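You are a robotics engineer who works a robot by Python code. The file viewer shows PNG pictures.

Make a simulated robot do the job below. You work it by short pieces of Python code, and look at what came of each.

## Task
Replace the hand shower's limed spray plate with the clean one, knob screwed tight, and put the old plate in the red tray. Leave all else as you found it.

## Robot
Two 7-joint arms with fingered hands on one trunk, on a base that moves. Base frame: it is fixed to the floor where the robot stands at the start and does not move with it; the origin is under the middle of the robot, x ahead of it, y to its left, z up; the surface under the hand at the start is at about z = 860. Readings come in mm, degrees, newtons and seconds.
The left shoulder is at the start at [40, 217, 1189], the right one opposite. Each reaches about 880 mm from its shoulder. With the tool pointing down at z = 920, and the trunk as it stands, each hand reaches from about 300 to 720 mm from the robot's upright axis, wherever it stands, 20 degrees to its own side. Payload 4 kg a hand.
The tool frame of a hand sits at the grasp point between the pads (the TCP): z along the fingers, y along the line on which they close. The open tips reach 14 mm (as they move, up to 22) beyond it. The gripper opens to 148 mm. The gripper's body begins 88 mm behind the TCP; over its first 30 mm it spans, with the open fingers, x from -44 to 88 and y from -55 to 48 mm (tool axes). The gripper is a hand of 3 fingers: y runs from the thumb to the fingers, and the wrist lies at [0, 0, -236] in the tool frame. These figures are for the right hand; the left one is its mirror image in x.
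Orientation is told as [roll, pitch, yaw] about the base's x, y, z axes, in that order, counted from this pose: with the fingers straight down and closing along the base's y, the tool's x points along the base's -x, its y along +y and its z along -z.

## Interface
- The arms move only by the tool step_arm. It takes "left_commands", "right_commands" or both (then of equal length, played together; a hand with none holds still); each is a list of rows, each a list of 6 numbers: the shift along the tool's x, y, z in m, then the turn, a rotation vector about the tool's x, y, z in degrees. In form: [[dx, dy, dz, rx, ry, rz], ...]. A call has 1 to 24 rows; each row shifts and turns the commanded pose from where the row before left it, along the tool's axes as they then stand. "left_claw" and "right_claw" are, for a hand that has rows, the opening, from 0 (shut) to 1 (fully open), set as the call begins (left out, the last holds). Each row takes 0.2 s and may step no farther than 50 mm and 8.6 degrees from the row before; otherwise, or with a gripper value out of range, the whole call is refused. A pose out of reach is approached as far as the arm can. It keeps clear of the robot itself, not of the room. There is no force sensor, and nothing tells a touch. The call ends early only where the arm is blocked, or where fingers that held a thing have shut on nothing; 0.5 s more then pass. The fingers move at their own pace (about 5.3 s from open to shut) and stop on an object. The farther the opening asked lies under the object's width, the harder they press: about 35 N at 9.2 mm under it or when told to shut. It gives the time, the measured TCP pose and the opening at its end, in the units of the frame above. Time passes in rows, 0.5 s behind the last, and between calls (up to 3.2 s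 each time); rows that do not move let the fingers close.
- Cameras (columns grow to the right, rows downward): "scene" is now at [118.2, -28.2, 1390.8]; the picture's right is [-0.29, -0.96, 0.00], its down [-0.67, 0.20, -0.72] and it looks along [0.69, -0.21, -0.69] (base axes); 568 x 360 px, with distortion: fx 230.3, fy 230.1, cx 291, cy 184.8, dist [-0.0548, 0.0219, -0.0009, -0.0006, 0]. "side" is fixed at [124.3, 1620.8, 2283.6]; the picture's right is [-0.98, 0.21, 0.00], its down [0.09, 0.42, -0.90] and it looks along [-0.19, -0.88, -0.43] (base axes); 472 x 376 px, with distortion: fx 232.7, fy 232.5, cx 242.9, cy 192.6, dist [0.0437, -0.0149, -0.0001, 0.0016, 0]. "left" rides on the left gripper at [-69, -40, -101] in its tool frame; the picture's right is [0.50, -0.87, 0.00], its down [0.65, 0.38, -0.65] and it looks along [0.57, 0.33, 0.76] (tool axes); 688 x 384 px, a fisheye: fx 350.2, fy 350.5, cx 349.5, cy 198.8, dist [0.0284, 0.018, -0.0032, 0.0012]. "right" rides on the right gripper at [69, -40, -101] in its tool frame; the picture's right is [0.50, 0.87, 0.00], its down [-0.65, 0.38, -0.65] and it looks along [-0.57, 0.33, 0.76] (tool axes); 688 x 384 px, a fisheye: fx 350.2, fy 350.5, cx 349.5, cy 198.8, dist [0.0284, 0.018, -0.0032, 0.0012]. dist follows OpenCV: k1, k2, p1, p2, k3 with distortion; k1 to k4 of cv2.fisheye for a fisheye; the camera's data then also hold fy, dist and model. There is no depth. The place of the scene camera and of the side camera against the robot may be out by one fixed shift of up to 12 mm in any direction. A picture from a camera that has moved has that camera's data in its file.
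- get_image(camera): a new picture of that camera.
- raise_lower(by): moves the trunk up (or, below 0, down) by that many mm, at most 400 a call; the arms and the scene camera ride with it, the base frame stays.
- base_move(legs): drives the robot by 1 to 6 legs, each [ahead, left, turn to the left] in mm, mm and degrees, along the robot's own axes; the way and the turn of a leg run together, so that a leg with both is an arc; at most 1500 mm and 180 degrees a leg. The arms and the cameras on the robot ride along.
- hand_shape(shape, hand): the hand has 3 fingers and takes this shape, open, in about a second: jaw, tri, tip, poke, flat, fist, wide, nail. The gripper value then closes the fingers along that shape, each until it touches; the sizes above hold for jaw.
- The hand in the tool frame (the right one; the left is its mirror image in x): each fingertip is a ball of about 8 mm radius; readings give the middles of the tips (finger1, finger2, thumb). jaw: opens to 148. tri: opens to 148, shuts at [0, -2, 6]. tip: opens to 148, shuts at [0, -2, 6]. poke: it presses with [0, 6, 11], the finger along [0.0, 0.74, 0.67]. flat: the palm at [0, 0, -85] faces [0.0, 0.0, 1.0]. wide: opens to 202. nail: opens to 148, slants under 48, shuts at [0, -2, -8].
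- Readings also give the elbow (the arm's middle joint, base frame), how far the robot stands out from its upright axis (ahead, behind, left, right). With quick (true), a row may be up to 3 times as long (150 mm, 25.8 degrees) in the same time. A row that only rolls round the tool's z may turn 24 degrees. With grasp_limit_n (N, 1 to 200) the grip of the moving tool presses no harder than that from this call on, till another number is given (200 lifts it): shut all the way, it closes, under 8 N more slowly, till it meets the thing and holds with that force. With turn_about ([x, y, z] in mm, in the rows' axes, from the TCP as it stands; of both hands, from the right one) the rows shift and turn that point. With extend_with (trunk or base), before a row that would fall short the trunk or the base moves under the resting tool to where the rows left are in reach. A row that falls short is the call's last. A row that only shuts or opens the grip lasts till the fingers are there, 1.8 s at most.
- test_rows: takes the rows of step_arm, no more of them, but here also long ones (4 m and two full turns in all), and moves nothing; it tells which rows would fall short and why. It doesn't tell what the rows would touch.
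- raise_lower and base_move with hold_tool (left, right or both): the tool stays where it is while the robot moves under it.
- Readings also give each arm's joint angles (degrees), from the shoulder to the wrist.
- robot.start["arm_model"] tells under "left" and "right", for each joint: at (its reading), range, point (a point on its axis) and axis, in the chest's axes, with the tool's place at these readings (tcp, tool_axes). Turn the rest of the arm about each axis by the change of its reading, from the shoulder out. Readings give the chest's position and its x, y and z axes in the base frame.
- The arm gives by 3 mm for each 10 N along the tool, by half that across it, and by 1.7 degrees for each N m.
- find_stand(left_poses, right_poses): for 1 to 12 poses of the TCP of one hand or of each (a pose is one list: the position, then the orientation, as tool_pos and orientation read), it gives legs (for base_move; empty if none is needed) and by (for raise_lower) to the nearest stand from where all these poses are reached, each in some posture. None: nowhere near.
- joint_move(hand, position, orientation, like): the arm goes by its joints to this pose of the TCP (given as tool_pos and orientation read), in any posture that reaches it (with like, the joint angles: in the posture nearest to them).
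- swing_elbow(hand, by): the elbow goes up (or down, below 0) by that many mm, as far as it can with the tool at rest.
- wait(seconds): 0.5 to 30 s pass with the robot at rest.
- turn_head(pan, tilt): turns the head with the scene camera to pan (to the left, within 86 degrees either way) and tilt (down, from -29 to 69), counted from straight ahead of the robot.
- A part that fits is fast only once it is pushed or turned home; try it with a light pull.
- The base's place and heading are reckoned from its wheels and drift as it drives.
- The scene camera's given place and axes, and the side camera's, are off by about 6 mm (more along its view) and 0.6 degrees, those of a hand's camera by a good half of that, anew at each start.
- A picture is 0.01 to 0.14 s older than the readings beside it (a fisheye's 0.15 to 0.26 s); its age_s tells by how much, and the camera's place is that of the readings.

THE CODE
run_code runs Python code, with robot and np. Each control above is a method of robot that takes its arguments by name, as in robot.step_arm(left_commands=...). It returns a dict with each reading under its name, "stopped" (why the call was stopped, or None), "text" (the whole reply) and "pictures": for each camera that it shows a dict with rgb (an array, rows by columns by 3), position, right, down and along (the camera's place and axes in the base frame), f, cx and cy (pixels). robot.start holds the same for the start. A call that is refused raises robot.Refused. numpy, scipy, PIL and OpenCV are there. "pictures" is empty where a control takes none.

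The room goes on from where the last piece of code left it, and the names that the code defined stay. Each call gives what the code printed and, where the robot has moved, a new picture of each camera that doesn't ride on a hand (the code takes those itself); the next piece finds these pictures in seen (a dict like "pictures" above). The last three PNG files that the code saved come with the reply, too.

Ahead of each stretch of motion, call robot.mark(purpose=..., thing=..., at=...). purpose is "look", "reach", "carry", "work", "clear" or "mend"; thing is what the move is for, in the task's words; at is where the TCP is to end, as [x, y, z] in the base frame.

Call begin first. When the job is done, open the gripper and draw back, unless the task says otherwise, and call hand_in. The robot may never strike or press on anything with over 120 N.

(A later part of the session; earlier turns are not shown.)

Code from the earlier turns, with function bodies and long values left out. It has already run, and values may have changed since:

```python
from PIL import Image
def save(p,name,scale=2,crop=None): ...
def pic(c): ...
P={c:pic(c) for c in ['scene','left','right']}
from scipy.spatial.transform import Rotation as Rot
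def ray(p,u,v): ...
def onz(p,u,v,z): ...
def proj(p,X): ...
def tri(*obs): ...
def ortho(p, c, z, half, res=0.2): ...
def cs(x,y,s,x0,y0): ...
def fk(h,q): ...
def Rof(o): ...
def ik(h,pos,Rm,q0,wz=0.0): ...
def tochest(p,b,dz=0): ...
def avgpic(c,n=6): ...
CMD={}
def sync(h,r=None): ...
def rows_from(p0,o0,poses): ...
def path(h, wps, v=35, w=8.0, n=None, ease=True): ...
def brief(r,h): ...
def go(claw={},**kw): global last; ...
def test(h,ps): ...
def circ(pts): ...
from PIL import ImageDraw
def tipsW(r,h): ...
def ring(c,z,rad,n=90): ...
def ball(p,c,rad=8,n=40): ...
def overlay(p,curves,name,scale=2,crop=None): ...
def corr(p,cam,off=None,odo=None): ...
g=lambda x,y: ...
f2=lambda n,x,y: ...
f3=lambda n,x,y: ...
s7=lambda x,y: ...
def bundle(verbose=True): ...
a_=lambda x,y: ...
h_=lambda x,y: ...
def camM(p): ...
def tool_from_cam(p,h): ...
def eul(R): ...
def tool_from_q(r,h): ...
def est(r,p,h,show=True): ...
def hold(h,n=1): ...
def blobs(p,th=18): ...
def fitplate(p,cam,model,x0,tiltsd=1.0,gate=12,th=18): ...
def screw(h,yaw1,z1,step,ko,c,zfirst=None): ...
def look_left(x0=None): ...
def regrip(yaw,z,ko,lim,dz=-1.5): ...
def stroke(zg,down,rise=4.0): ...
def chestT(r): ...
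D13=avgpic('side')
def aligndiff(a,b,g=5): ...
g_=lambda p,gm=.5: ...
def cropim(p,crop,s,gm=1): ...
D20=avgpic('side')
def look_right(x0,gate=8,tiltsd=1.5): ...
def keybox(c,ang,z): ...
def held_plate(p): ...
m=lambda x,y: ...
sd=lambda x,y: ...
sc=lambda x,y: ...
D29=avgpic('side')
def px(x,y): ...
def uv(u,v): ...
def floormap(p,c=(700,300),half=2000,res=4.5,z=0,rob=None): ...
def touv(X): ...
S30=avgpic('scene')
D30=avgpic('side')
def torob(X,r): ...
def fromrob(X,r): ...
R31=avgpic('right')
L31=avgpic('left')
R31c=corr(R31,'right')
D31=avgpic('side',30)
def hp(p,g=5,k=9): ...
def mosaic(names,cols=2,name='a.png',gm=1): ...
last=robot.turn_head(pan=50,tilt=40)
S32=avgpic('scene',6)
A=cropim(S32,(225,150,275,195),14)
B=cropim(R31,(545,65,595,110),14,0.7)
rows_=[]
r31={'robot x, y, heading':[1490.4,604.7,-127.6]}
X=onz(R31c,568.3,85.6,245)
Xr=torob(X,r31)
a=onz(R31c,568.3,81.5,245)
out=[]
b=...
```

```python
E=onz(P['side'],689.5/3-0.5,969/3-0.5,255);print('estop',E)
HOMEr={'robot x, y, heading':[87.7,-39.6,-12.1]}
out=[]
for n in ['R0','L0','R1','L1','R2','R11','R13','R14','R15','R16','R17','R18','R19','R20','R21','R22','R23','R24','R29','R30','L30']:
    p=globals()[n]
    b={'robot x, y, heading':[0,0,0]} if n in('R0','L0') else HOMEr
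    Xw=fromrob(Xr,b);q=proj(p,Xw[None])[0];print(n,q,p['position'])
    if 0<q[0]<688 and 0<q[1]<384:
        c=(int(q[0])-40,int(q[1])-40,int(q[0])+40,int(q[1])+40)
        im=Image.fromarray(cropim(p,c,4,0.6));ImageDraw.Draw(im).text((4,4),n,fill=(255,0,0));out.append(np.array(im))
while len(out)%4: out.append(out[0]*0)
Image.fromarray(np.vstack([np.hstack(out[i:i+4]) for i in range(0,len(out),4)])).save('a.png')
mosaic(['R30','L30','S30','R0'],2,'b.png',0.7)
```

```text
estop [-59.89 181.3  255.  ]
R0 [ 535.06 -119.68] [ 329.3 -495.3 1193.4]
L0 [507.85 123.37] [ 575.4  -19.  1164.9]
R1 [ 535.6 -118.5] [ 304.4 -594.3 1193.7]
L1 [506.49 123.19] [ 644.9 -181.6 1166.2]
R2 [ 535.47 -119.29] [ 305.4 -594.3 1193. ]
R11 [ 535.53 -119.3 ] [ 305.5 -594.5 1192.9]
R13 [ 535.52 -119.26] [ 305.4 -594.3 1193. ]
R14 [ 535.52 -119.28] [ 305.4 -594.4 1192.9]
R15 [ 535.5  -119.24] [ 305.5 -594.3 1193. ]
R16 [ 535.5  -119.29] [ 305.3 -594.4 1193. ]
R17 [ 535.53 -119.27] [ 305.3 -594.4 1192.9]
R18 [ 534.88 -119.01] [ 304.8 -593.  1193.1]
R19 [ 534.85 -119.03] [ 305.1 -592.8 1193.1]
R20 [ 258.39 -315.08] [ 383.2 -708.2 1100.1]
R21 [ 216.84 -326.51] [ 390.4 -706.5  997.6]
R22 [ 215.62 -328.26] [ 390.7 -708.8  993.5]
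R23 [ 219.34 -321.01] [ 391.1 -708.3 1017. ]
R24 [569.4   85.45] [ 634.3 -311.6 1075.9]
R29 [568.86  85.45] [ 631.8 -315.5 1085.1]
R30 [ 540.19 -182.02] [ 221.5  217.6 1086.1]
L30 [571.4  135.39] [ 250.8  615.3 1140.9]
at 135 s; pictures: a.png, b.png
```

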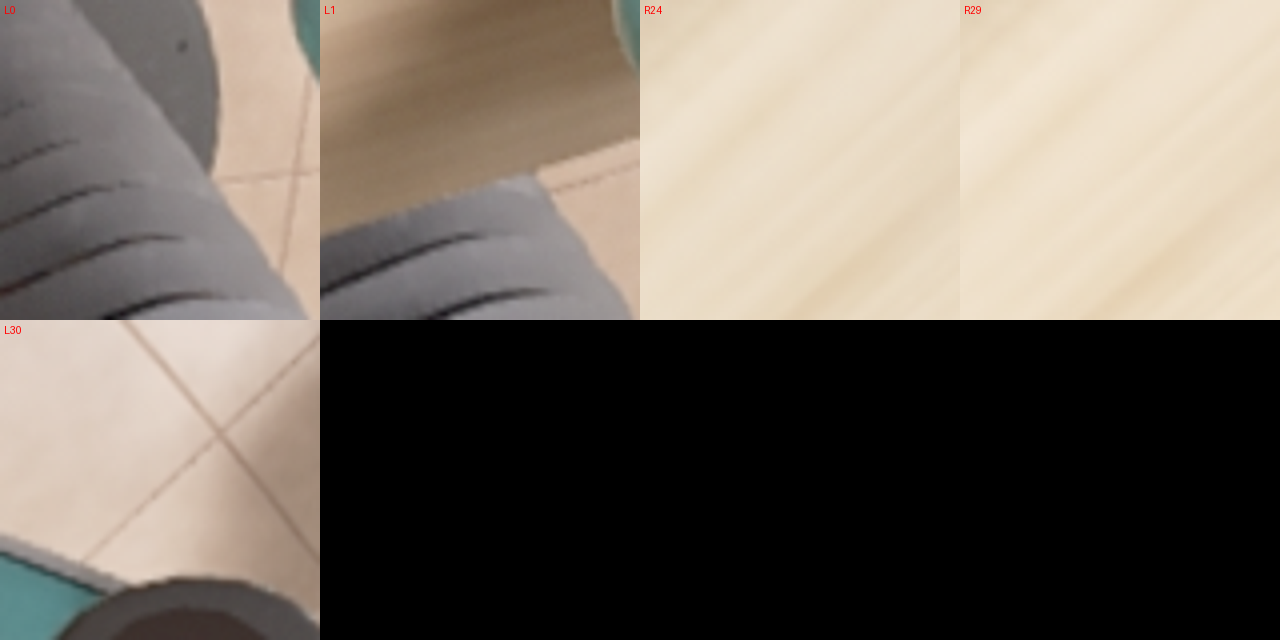

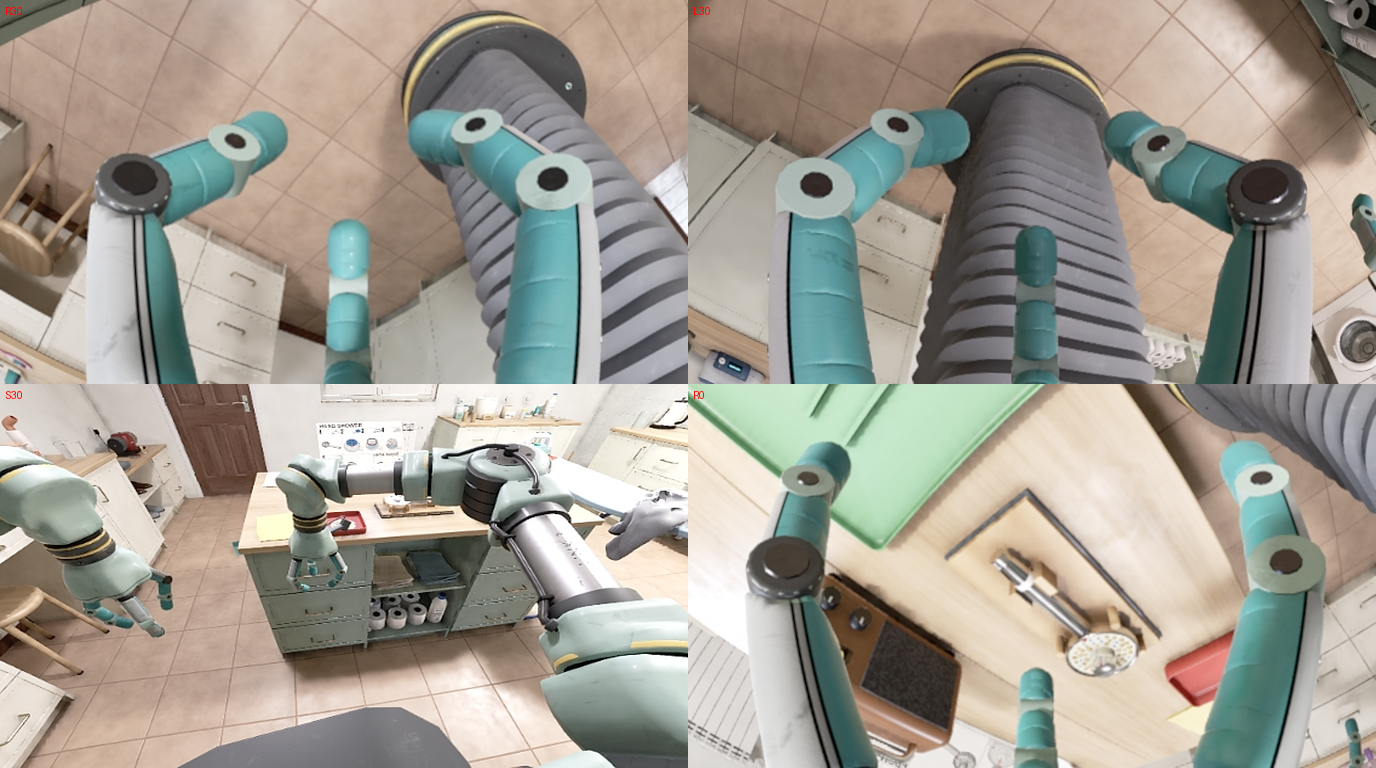

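```python
sync('left');sync('right')
print(CMD)
T=np.r_[uv(1560,430),1050]
ps=path('left',[(T,[0,0,75])],v=35,w=8.2)
print(len(ps));test('left',ps)
print(robot.start['arm_model'])
```

```text
{'left': (array([1366. ,  110.1, 1038.9]), array([ -0.1,   0. , -70.3])), 'right': (array([1087.2,  220.9,  986.7]), array([ -0.2,  -0.8, -36.1]))}
19
every row is in reach
left fingertips at the last pose, as now bent (base frame): [[1606.0, -89.0, 1044.0], [1590.0, -148.0, 1044.0], [1648.0, -133.0, 1044.0]]
{'left': {'at': [108.81, 13.78, -97.46, 86.3, -106.02, 107.25, -53.05], 'range': [[-66.0, 170.0], [-23.0, 147.0], [-147.0, 147.0], [2.0, 144.0], [-164.0, 164.0], [-164.0, 164.0], [-172.0, 172.0]], 'point': [[34.1, 147.2, 0.9], [34.1, 217.4, 0.9], [134.7, 243.5, 35.6], [377.3, 275.5, 115.5], [433.2, 200.5, 122.9], [494.4, 21.9, 118.4], [494.9, 21.8, 63.4]], 'axis': [[0.0, -1.0, 0.0007], [-0.327, 0.0006, 0.945], [-0.9178, -0.2385, -0.3175], [0.2951, 0.1254, -0.9472], [-0.3244, 0.9456, 0.0241], [0.5152, 0.6928, 0.5045], [-0.0092, 0.0007, 1.0]], 'slides': [False, False, False, False, False, False, False], 'tcp': [496.6, 21.7, -117.3], 'tool_axes': [[-1.0, -0.0009, -0.0092], [-0.0009, 1.0, -0.0007], [0.0092, -0.0007, -1.0]]}, 'right': {'at': [100.75, -9.84, 75.77, 104.35, 29.47, 128.73, -53.6], 'range': [[-66.0, 170.0], [-23.0, 147.0], [-147.0, 147.0], [2.0, 144.0], [-164.0, 164.0], [-164.0, 164.0], [-172.0, 172.0]], 'point': [[34.1, -145.6, 1.1], [34.1, -215.8, 1.1], [140.1, -197.0, 21.8], [390.8, -182.0, 78.2], [408.4, -270.1, 105.2], [384.3, -452.9, 146.4], [384.8, -452.9, 91.4]], 'axis': [[0.0, -1.0, 0.0007], [0.1915, -0.0007, -0.9815], [0.9671, 0.171, 0.1885], [0.2268, -0.2429, -0.9432], [-0.1279, -0.9674, 0.2184], [0.5183, -0.6973, -0.4951], [0.0089, -0.0006, -1.0]], 'slides':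 [False, False, False, False, False, False, False], 'tcp': [386.4, -453.0, -89.2], 'tool_axes': [[-1.0, 0.0, -0.0089], [0.0, 1.0, -0.0006], [0.0089, -0.0006, -1.0]]}}
at 135 s; pictures: scene, side
```

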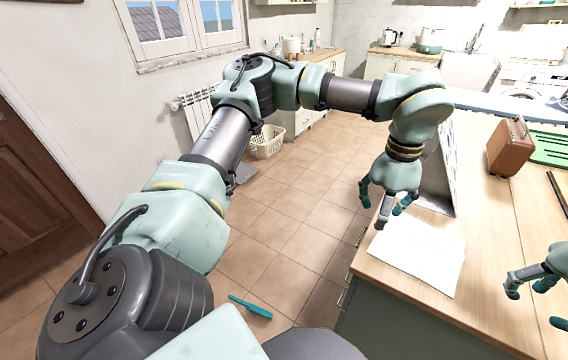

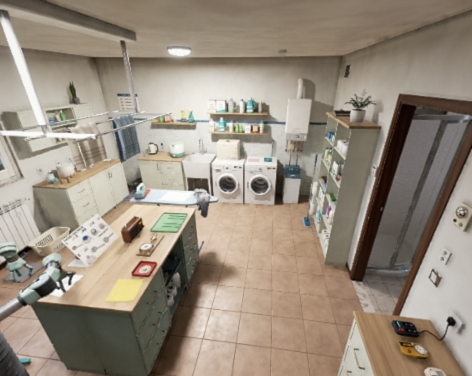

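```python
robot.mark(purpose='mend',thing='knob',at=[float(x) for x in T])
r=go(left=ps,claw={'left':1.0})
L33=avgpic('left',6);save(L33,'a.png',2)
S33=avgpic('scene',6);save(S33,'b.png',2.5)
print(r['left_joint angles'],r['time'])
```

```text
left t 140.1 pos [1613.9, -123.6, 1050.0] ori [0.1, -0.2, 75.0] open 147.3 | cmd [1613.73 -124.21 1050.  ] [ 0.  0. 75.] | stopped None
   tips [[-71.2, 40.3, 5.8], [70.6, 40.6, 6.4], [-0.5, -81.3, 6.2]] q [107.7, 63.7, -98.6, 67.8, -128.6, 123.7, 73.3] chest [1485.9, 599.9, 1186.2]
[107.7, 63.7, -98.6, 67.8, -128.6, 123.7, 73.3] 140.1
at 140 s; pictures: scene, side, a.png, b.png
```

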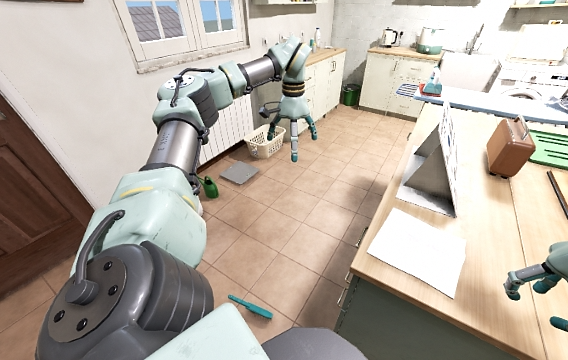

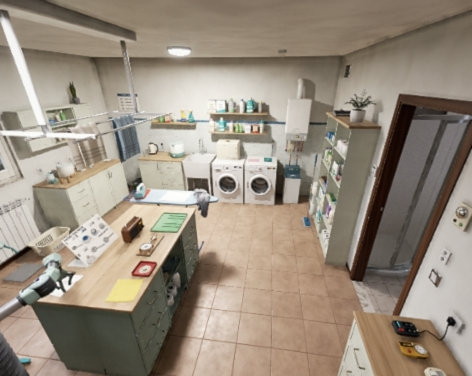

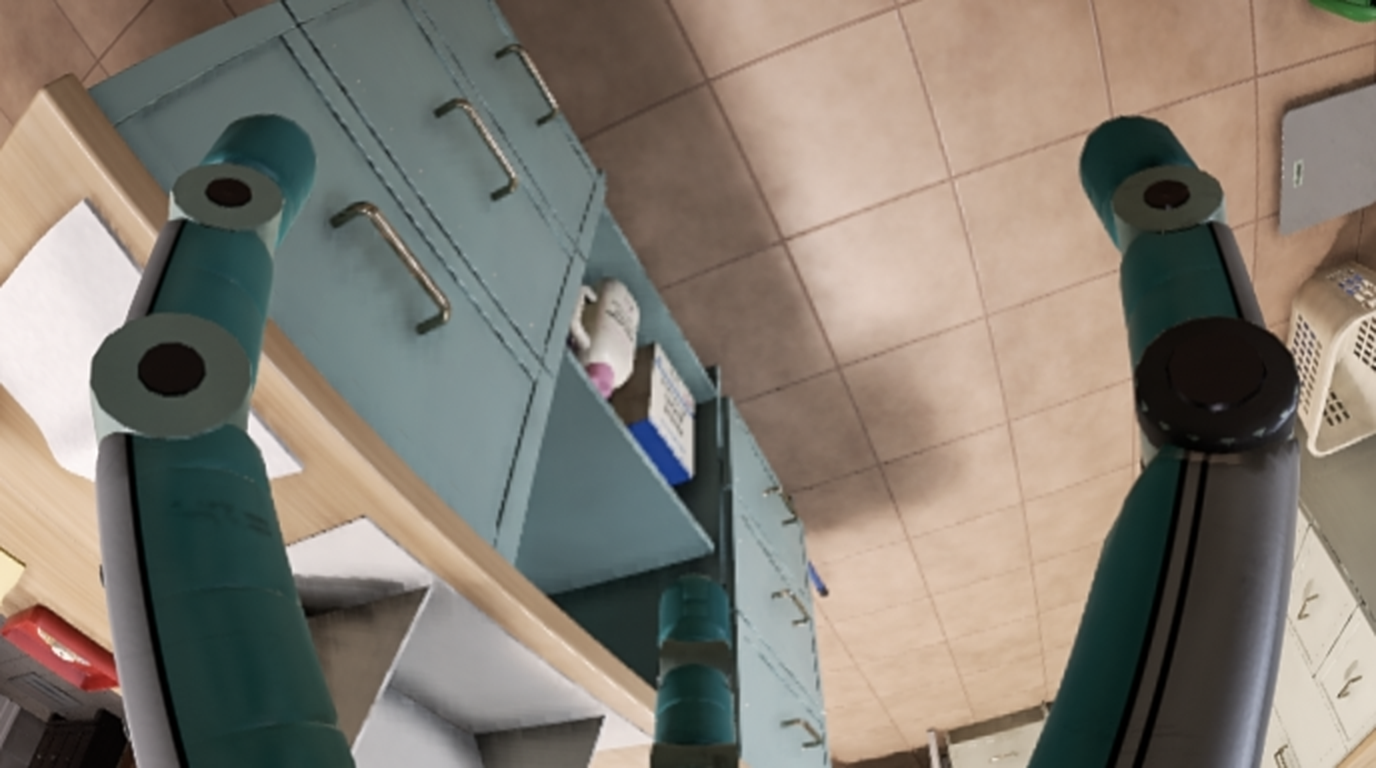

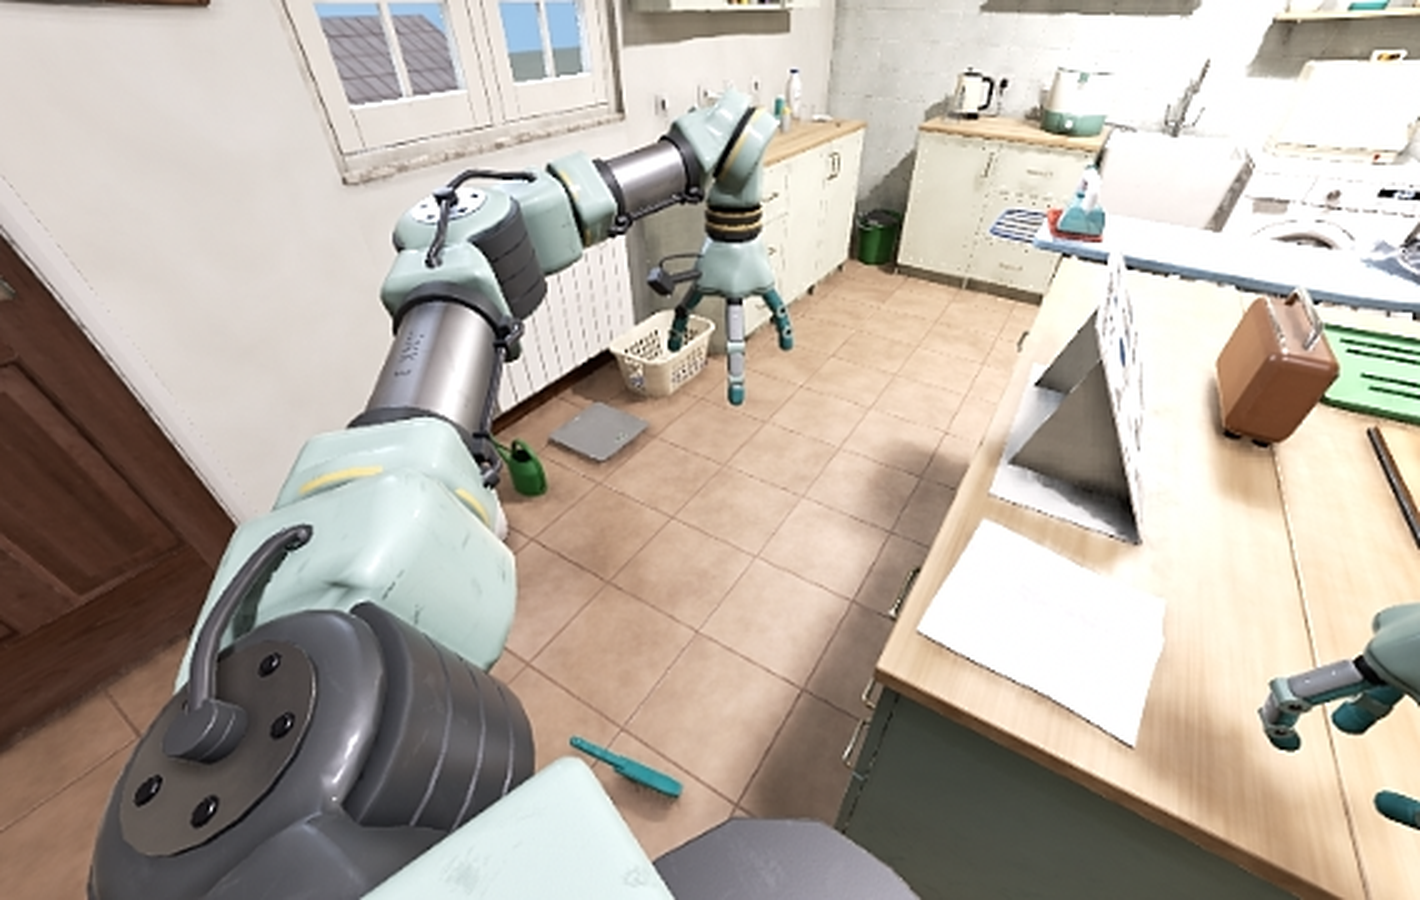

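```python
Image.fromarray(cropim(S33,(470,140,550,200),16,0.7)).save('a.png')
Image.fromarray(cropim(L33,(120,240,350,384),6,0.8)[::-1,::-1]).save('b.png')
Image.fromarray(cropim(L33,(380,230,580,384),7,1.0)[::-1,::-1]).save('c.png')
```

```text
at 140 s; pictures: a.png, b.png, c.png
```

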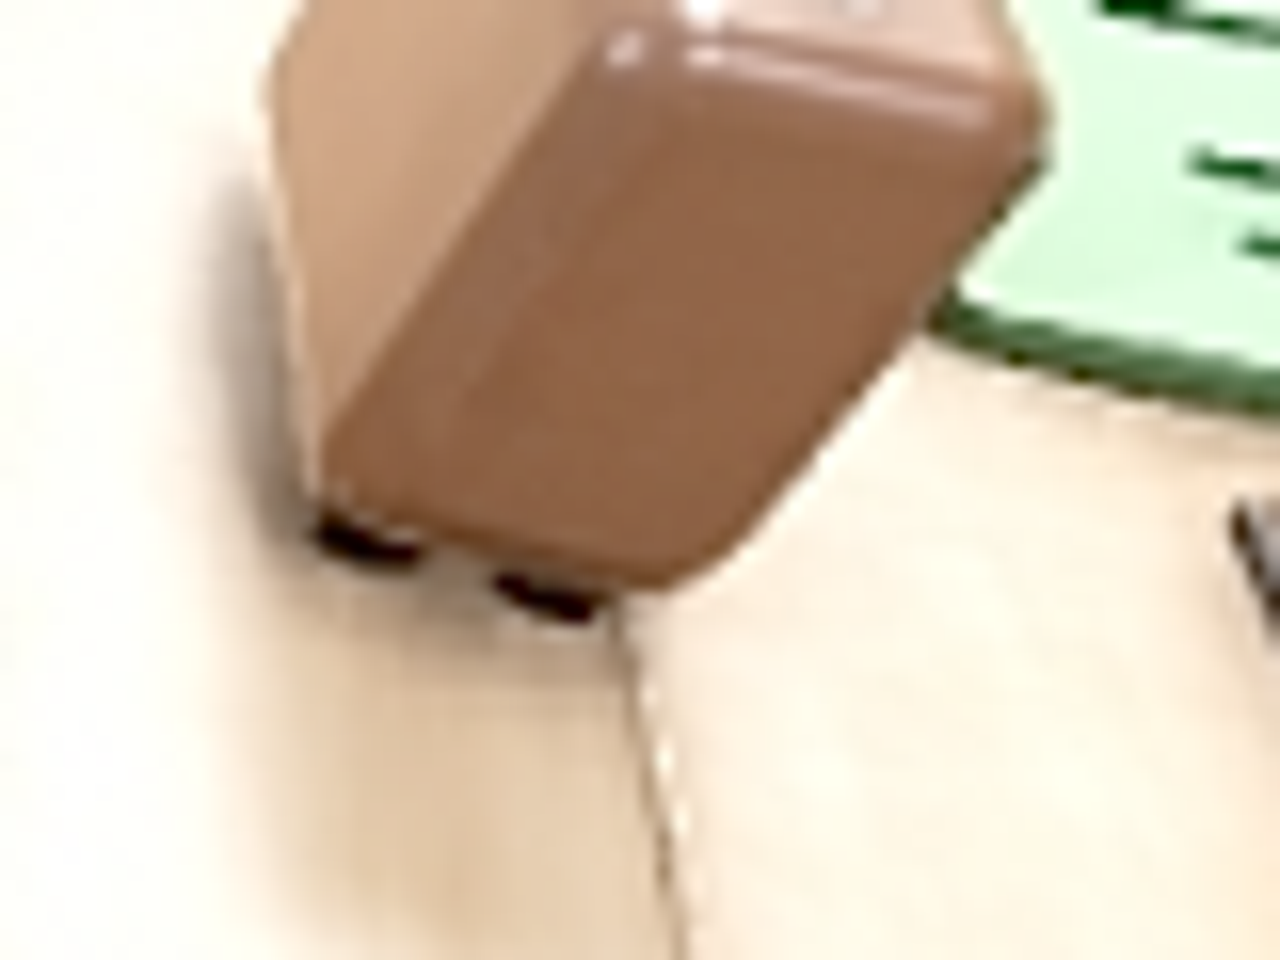

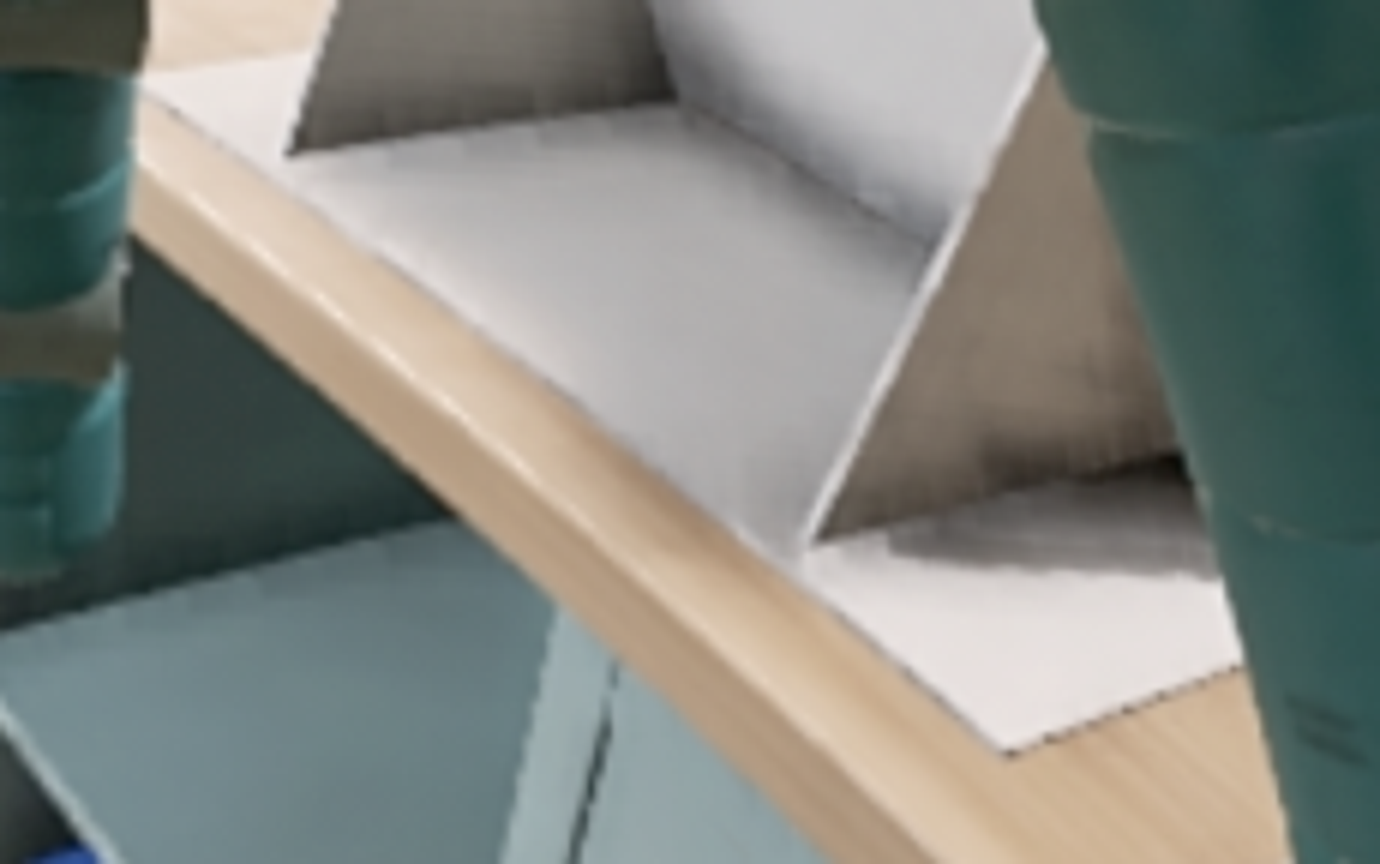

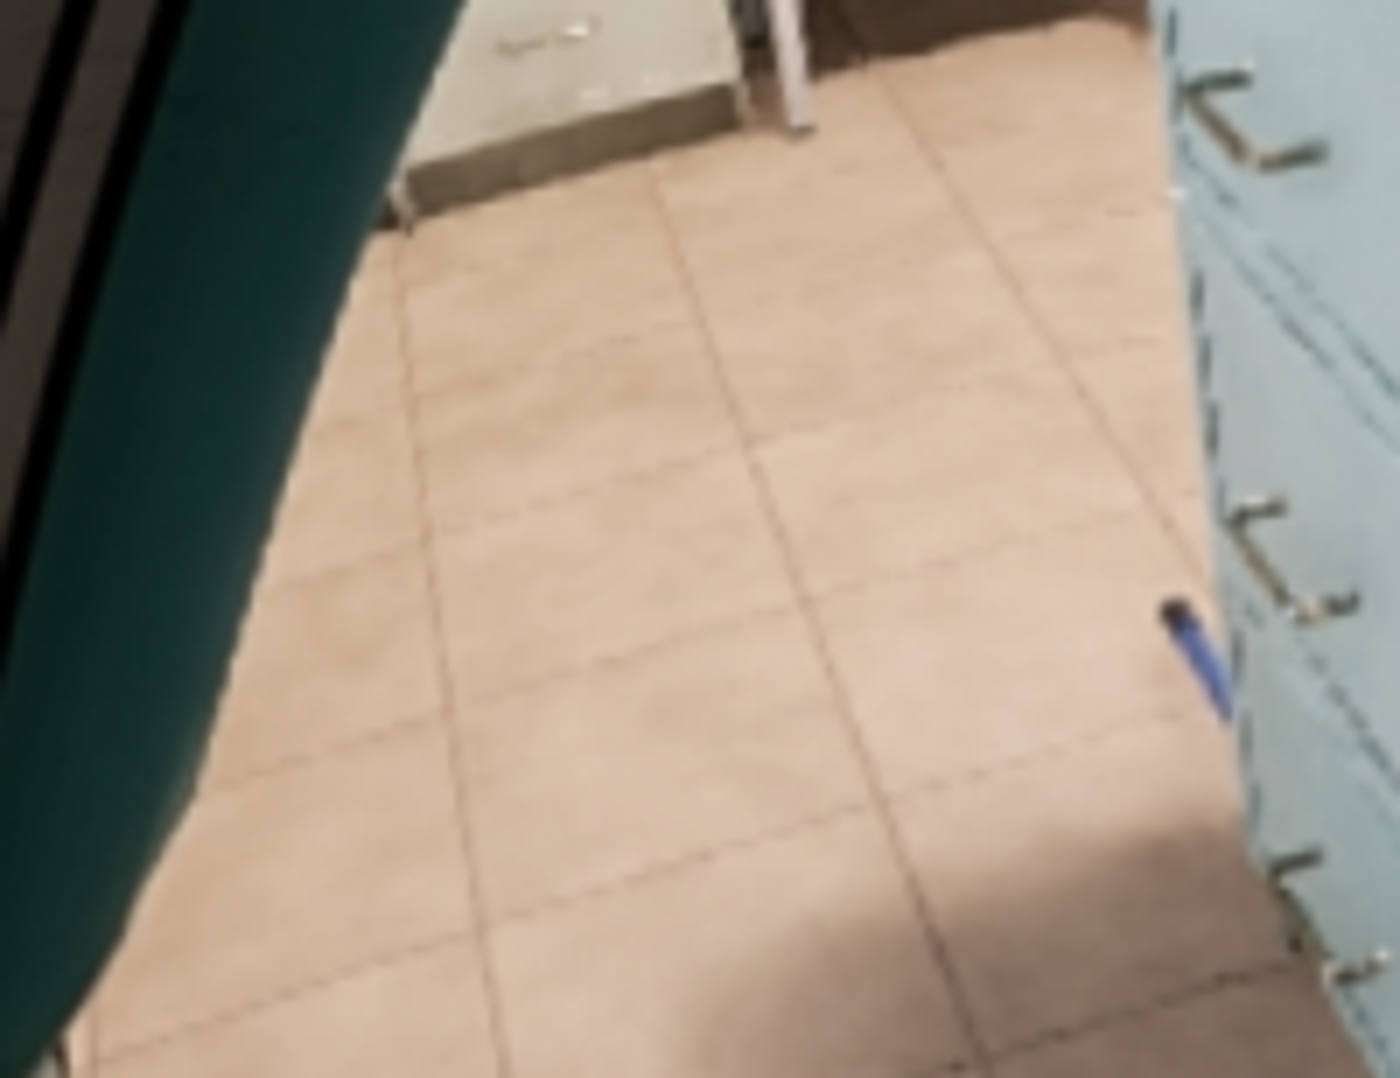

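```python
D=D31
for n,(u_,v_,z) in dict(shelf_near=(975,792,0),shelf_far=(945,680,0),mop=(920,678,0),nose=(655,598,870),nose_n=(600,612,870),shirt=(612,650,690),foot=(608,725,0),foot2=(597,752,0),wash=(780,612,0),tab_fl=(445,1125,0),tab_fr=(590,800,0),side_b=(1062,935,900)).items():
    print(n,touv(onz(D,u_/3-.5,v_/3-.5,z)))
Image.fromarray(floormap(D,c=(300,-300),half=2000,res=4)).save('a.png')
Image.fromarray(cropim(S30,(200,140,450,270),5,0.55)).save('b.png')
# low pose IK in chest frame (chest z=1186-358)
zc=1186.5-358
q0=np.array(last['right_joint angles'])
def camtilt(h,look,tilt):
    # tool orientation such that hand camera looks toward azimuth 'look', tool tilted that way by tilt
    psi=look-(30 if h=='right' else 150)
    ax=np.array([np.sin(np.radians(look)),-np.cos(np.radians(look)),0])
    return Rot.from_rotvec(ax*np.radians(tilt)).as_matrix()@Rof([0,0,psi])
for tcp in ([200,-380,60],[200,-380,80],[250,-400,90],[250,-400,70]):
  for tilt in (30,40):
    Rm=camtilt('right',20,tilt)
    for qs in (q0,np.array([10,15,-60,20,0,30,0.])):
        q,e=ik('right',np.array(tcp)-[6,0,zc],Rm,qs)
        cam=np.array(tcp)+Rm@[69,-40,-101];wr=np.array(tcp)+Rm@[0,0,-236]
        print(tcp,tilt,q.round(),round(e,1),'cam',cam.round(),'wrist',wr.round())
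```

```text
shelf_near [-1220.79 -1057.62     0.  ]
shelf_far [-1218.72 -1979.77     0.  ]
mop [-1078.57 -1981.22     0.  ]
nose [  258.7  -1122.49   870.  ]
nose_n [ 461.37 -963.9   870.  ]
shirt [ 419.52 -954.65  690.  ]
foot [  596.18 -1312.07     0.  ]
foot2 [  588.12 -1095.33     0.  ]
wash [ -218.07 -2683.58     0.  ]
tab_fl [527.84 521.5    0.  ]
tab_fr [ 519.15 -770.04    0.  ]
side_b [-1015.47   408.24   900.  ]
[200, -380, 60] 30 [  1.  42. -81.  53. -92. -22. 105.] 0.0 cam [  88. -421.  108.] wrist [  89. -420.  264.]
[200, -380, 60] 30 [-14.  36. -39.  53. -11.   9. -20.] 0.0 cam [  88. -421.  108.] wrist [  89. -420.  264.]
[200, -380, 60] 40 [  1.  37. -88.  38. -99. -43. 130.] 0.0 cam [  82. -423.   86.] wrist [  57. -432.  241.]
[200, -380, 60] 40 [-13.  30. -35.  38.  -5.  31. -43.] 0.0 cam [  82. -423.   86.] wrist [  57. -432.  241.]
[200, -380, 80] 30 [ -4.  46. -71.  62. -86. -17.  91.] 0.0 cam [  88. -421.  128.] wrist [  89. -420.  284.]
[200, -380, 80] 30 [-17.  39. -39.  62. -12.   3. -15.] 0.0 cam [  88. -421.  128.] wrist [  89. -420.  284.]
[200, -380, 80] 40 [ -1.  42. -83.  50. -96. -39. 120.] 0.0 cam [  82. -423.  106.] wrist [  57. -432.  261.]
[200, -380, 80] 40 [-19.  33. -29.  50.  -9.  24. -37.] 0.0 cam [  82. -423.  106.] wrist [  57. -432.  261.]
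[250, -400, 90] 30 [  5.  48. -78.  60. -89. -15.  98.] 0.0 cam [ 138. -441.  138.] wrist [ 139. -440.  294.]
[250, -400, 90] 30 [ -8.  43. -49.  60.  -8.   3. -10.] 0.0 cam [ 138. -441.  138.] wrist [ 139. -440.  294.]
[250, -400, 90] 40 [  6.  44. -88.  49. -98. -36. 125.] 0.0 cam [ 132. -443.  116.] wrist [ 107. -452.  271.]
[250, -400, 90] 40 [-12.  37. -35.  49.  -8.  22. -31.] 0.0 cam [ 132. -443.  116.] wrist [ 107. -452.  271.]
[250, -400, 70] 30 [  9.  44. -89.  51. -95. -21. 114.] 0.0 cam [ 138. -441.  118.] wrist [ 139. -440.  274.]
[250, -400, 70] 30 [ -5.  39. -49.  51.  -9.   8. -14.] 0.0 cam [ 138. -441.  118.] wrist [ 139. -440.  274.]
[250, -400, 70] 40 [   7.   38.  -93.   37. -101.  -41.  135.] 0.0 cam [ 132. -443.   96.] wrist [ 107. -452.  251.]
[250, -400, 70] 40 [ -7.  33. -40.  37.  -6.  29. -36.] 0.0 cam [ 132. -443.   96.] wrist [ 107. -452.  251.]
at 140 s; pictures: a.png, b.png
```

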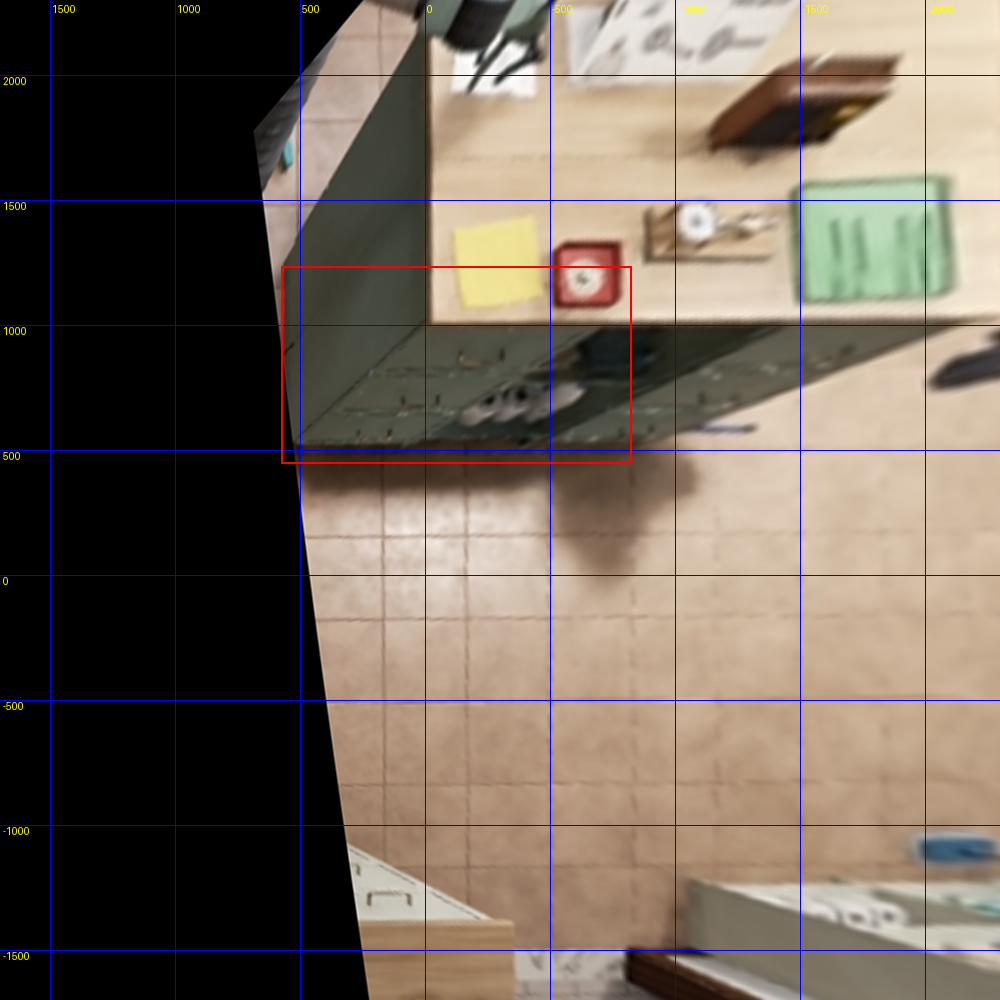

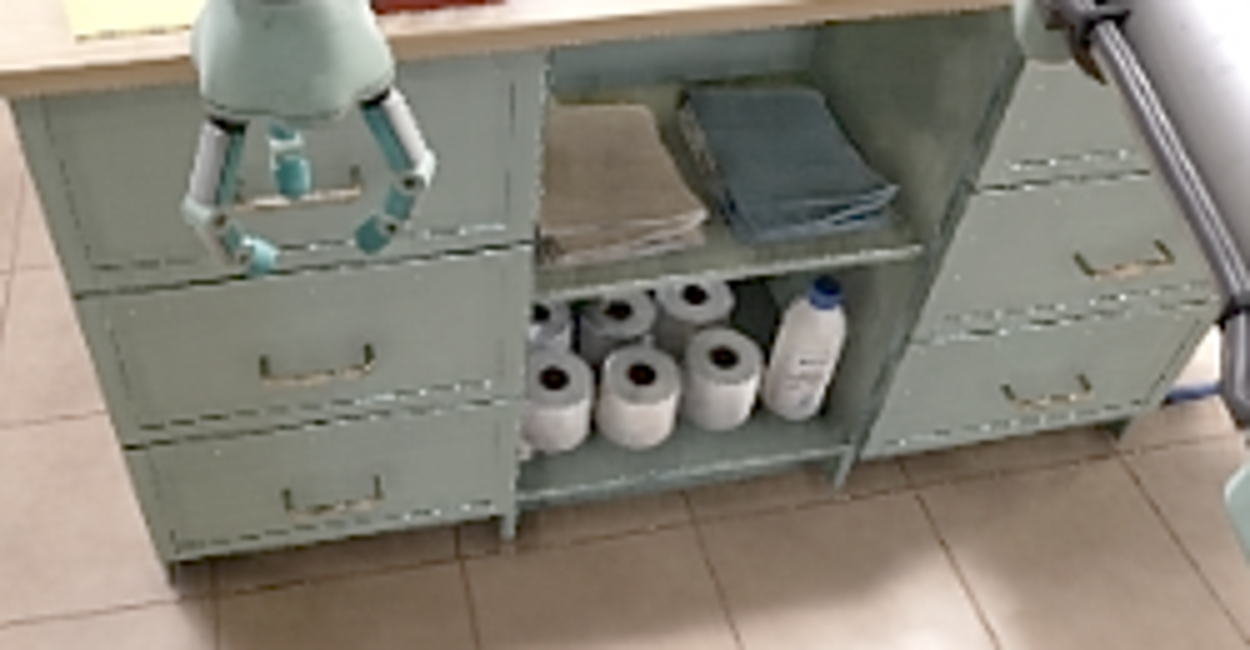

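```python
L33c=corr(L33,'left');S33c=corr(S33,'scene')
c1=touv(onz(L33c,182,258,868));c2=touv(onz(S33c,1140/2.5,543/2.5,868));tc=touv(np.array(last['left_tool_pos']))
print(c1,c2,tc)
assert tc[1]-max(c1[1],c2[1])>115
robot.mark(purpose='mend',thing='knob',at=[float(x) for x in np.r_[uv(100,-110),1050]])
last=robot.base_move(legs=[[175,-730,0],[392,-1221,108],[-153,-830,0]])
print(last['text'])
last=robot.turn_head(pan=8,tilt=42)
S34=avgpic('scene',6);D34=avgpic('side',6);L34=avgpic('left',6);R34=avgpic('right',6);r34=last
save(g_(S34,0.75),'a.png',2.5);save(g_(L34,.75),'b.png',2);save(R34,'c.png',2)
```

```text
[1236.35  276.09  868.  ] [1046.03  283.68  868.  ] [1560.58  430.8  1050.  ]
time: 154.6
left_tool_pos: [105.8, -100.0, 1050.9]
left_orientation: [0.1, -0.1, -176.8]
left_opening: 147.3
left_shape: jaw
left_fingertips: [[-71.2, 40.3, 5.8], [70.6, 40.6, 6.4], [-0.5, -81.3, 6.2]]
left_joint angles: [107.8, 63.8, -98.6, 67.9, -128.6, 123.8, 73.3]
left_elbow: [-161.2, -17.3, 1238.4]
right_tool_pos: [-56.2, -708.3, 986.6]
right_orientation: [-0.3, -0.7, 72.2]
right_opening: 49.8
right_shape: jaw
right_fingertips: [[28.9, 16.9, 5.2], [-27.9, 16.7, 5.5], [0.2, -32.9, 6.4]]
right_joint angles: [102.9, 20.5, -104.4, 84.4, -106.3, 96.7, 30.6]
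right_elbow: [-285.6, -872.5, 1259.9]
trunk travel left (down, up): [-358.0, 147.0]
robot x, y, heading: [-550.6, -443.8, -19.3]
stands out: [622.0, 276.0, 630.0, 389.0]
chest position: [-539.4, -446.8, 1186.9]
chest axes: [[0.9438, -0.3306, -0.0046], [0.3306, 0.9438, -0.0011], [0.0046, -0.0005, 1.0]]
head pan, tilt: [50.0, 40.0]
cut short: leg 2
at 156 s; pictures: scene, side, a.png, b.png, c.png
```

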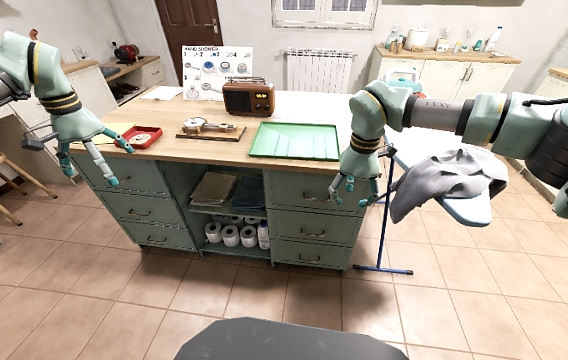

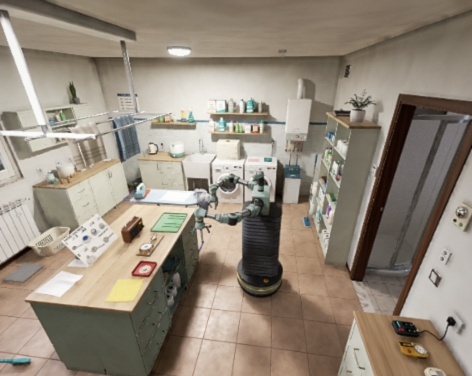

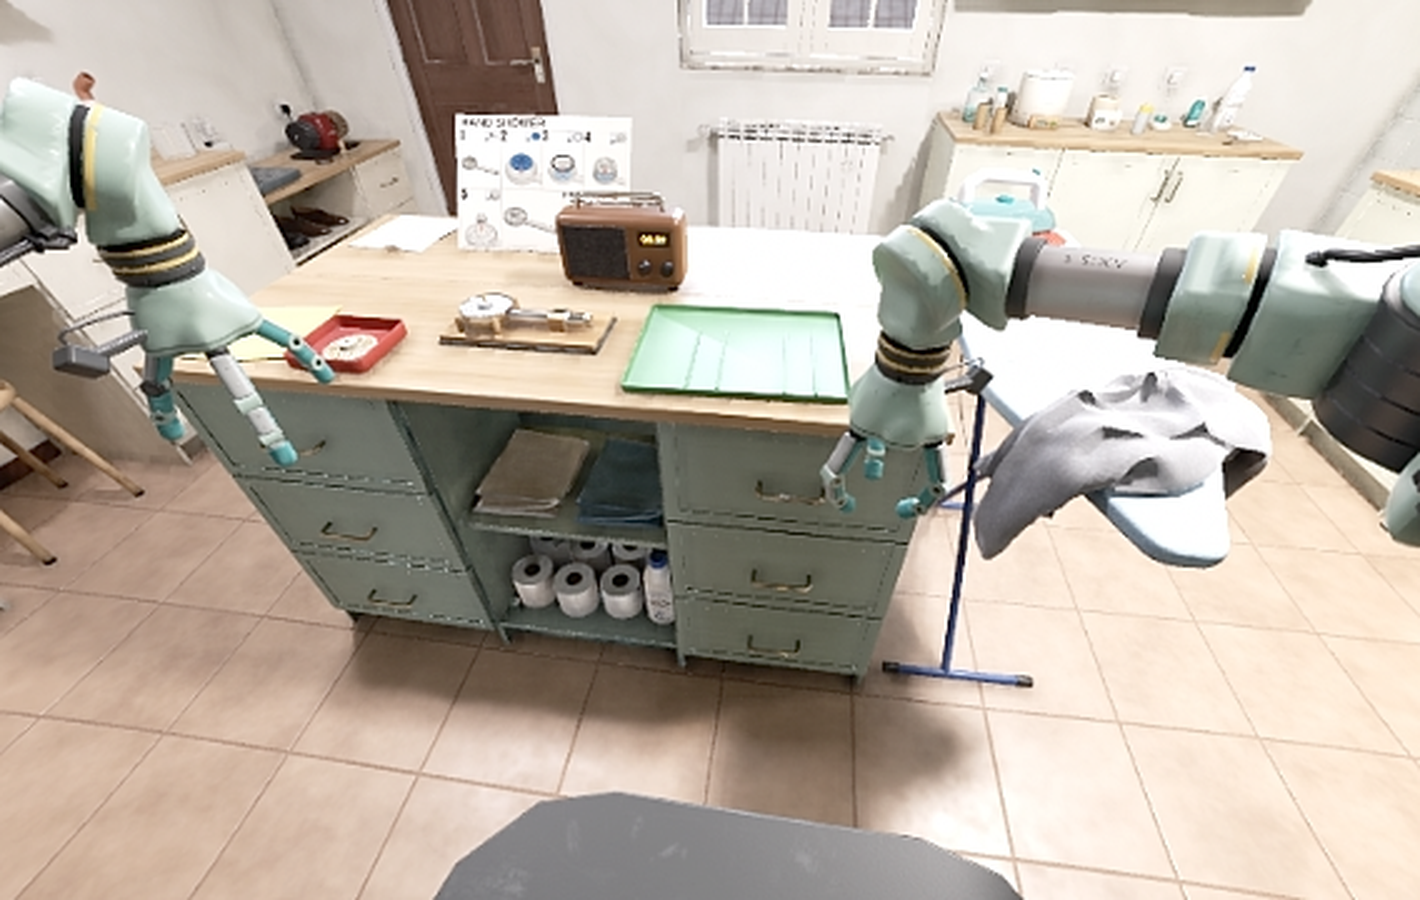

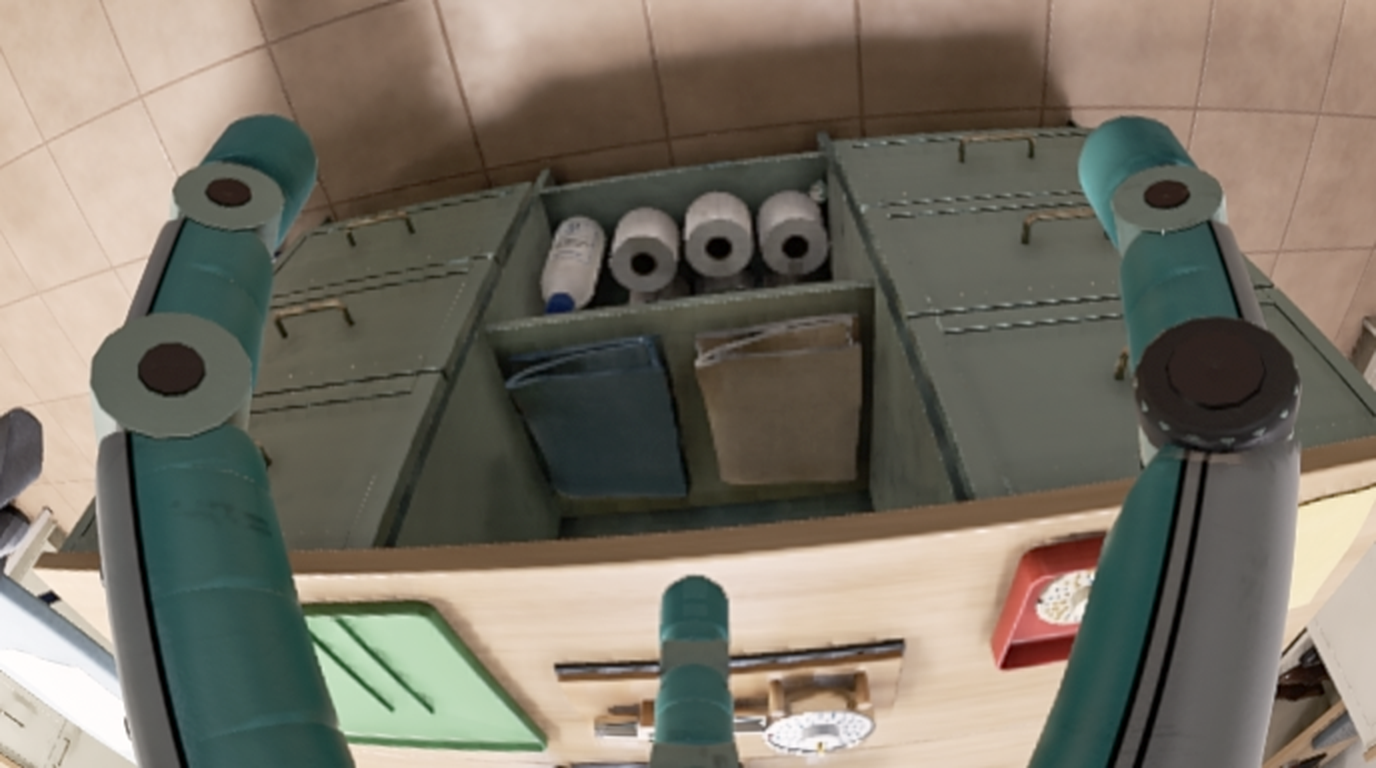

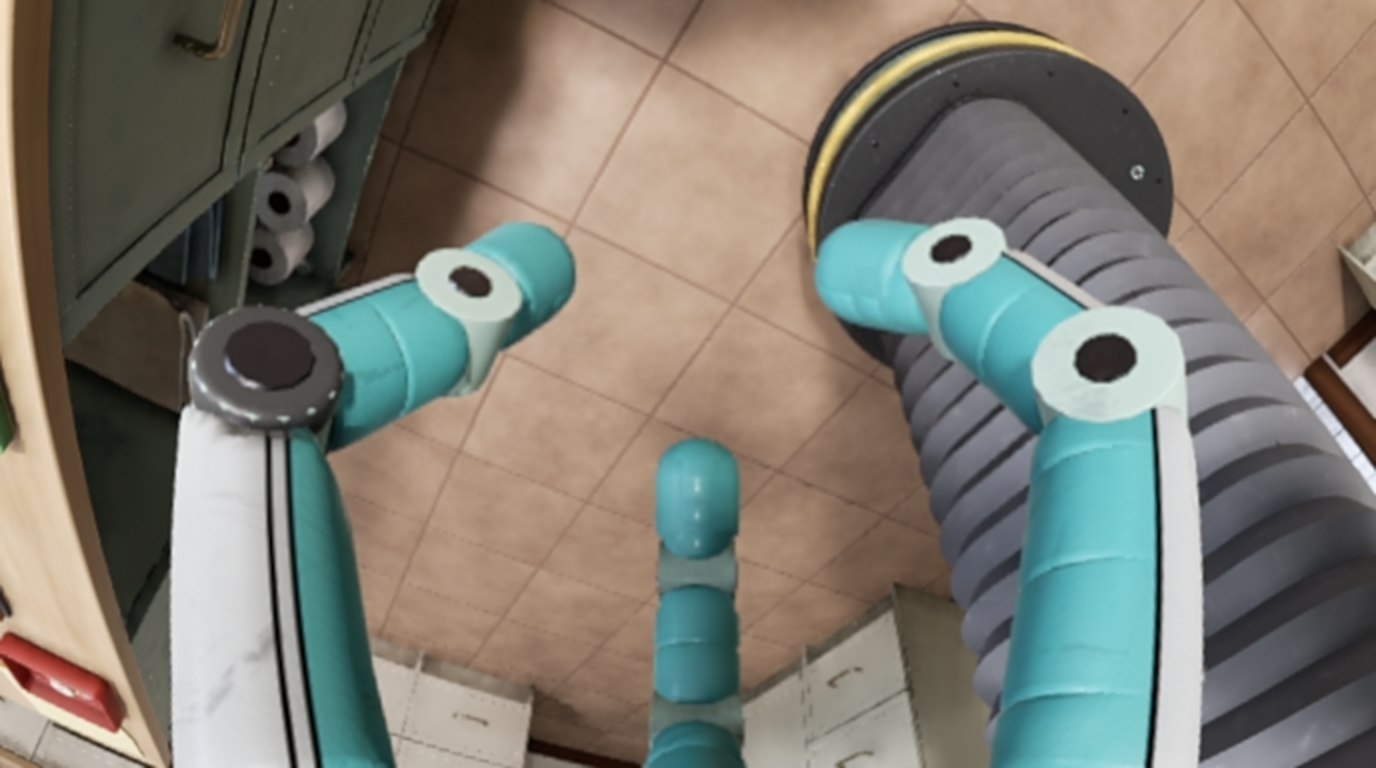

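```python
L34=avgpic('left',16);S34=avgpic('scene',16);R34=avgpic('right',16)
A=cropim(L34,(375,60,430,145),10,0.6)[::-1,::-1]
B=cropim(S34,(190,215,230,265),17,0.55)
Image.fromarray(np.hstack([A,B])).save('a.png')
A=cropim(L34,(397,83,421,107),28,0.6)[::-1,::-1];B=cropim(R34,(140,122,164,146),28,0.5)
Image.fromarray(np.hstack([A,B])).save('b.png')
```

```text
at 156 s; pictures: a.png, b.png
```

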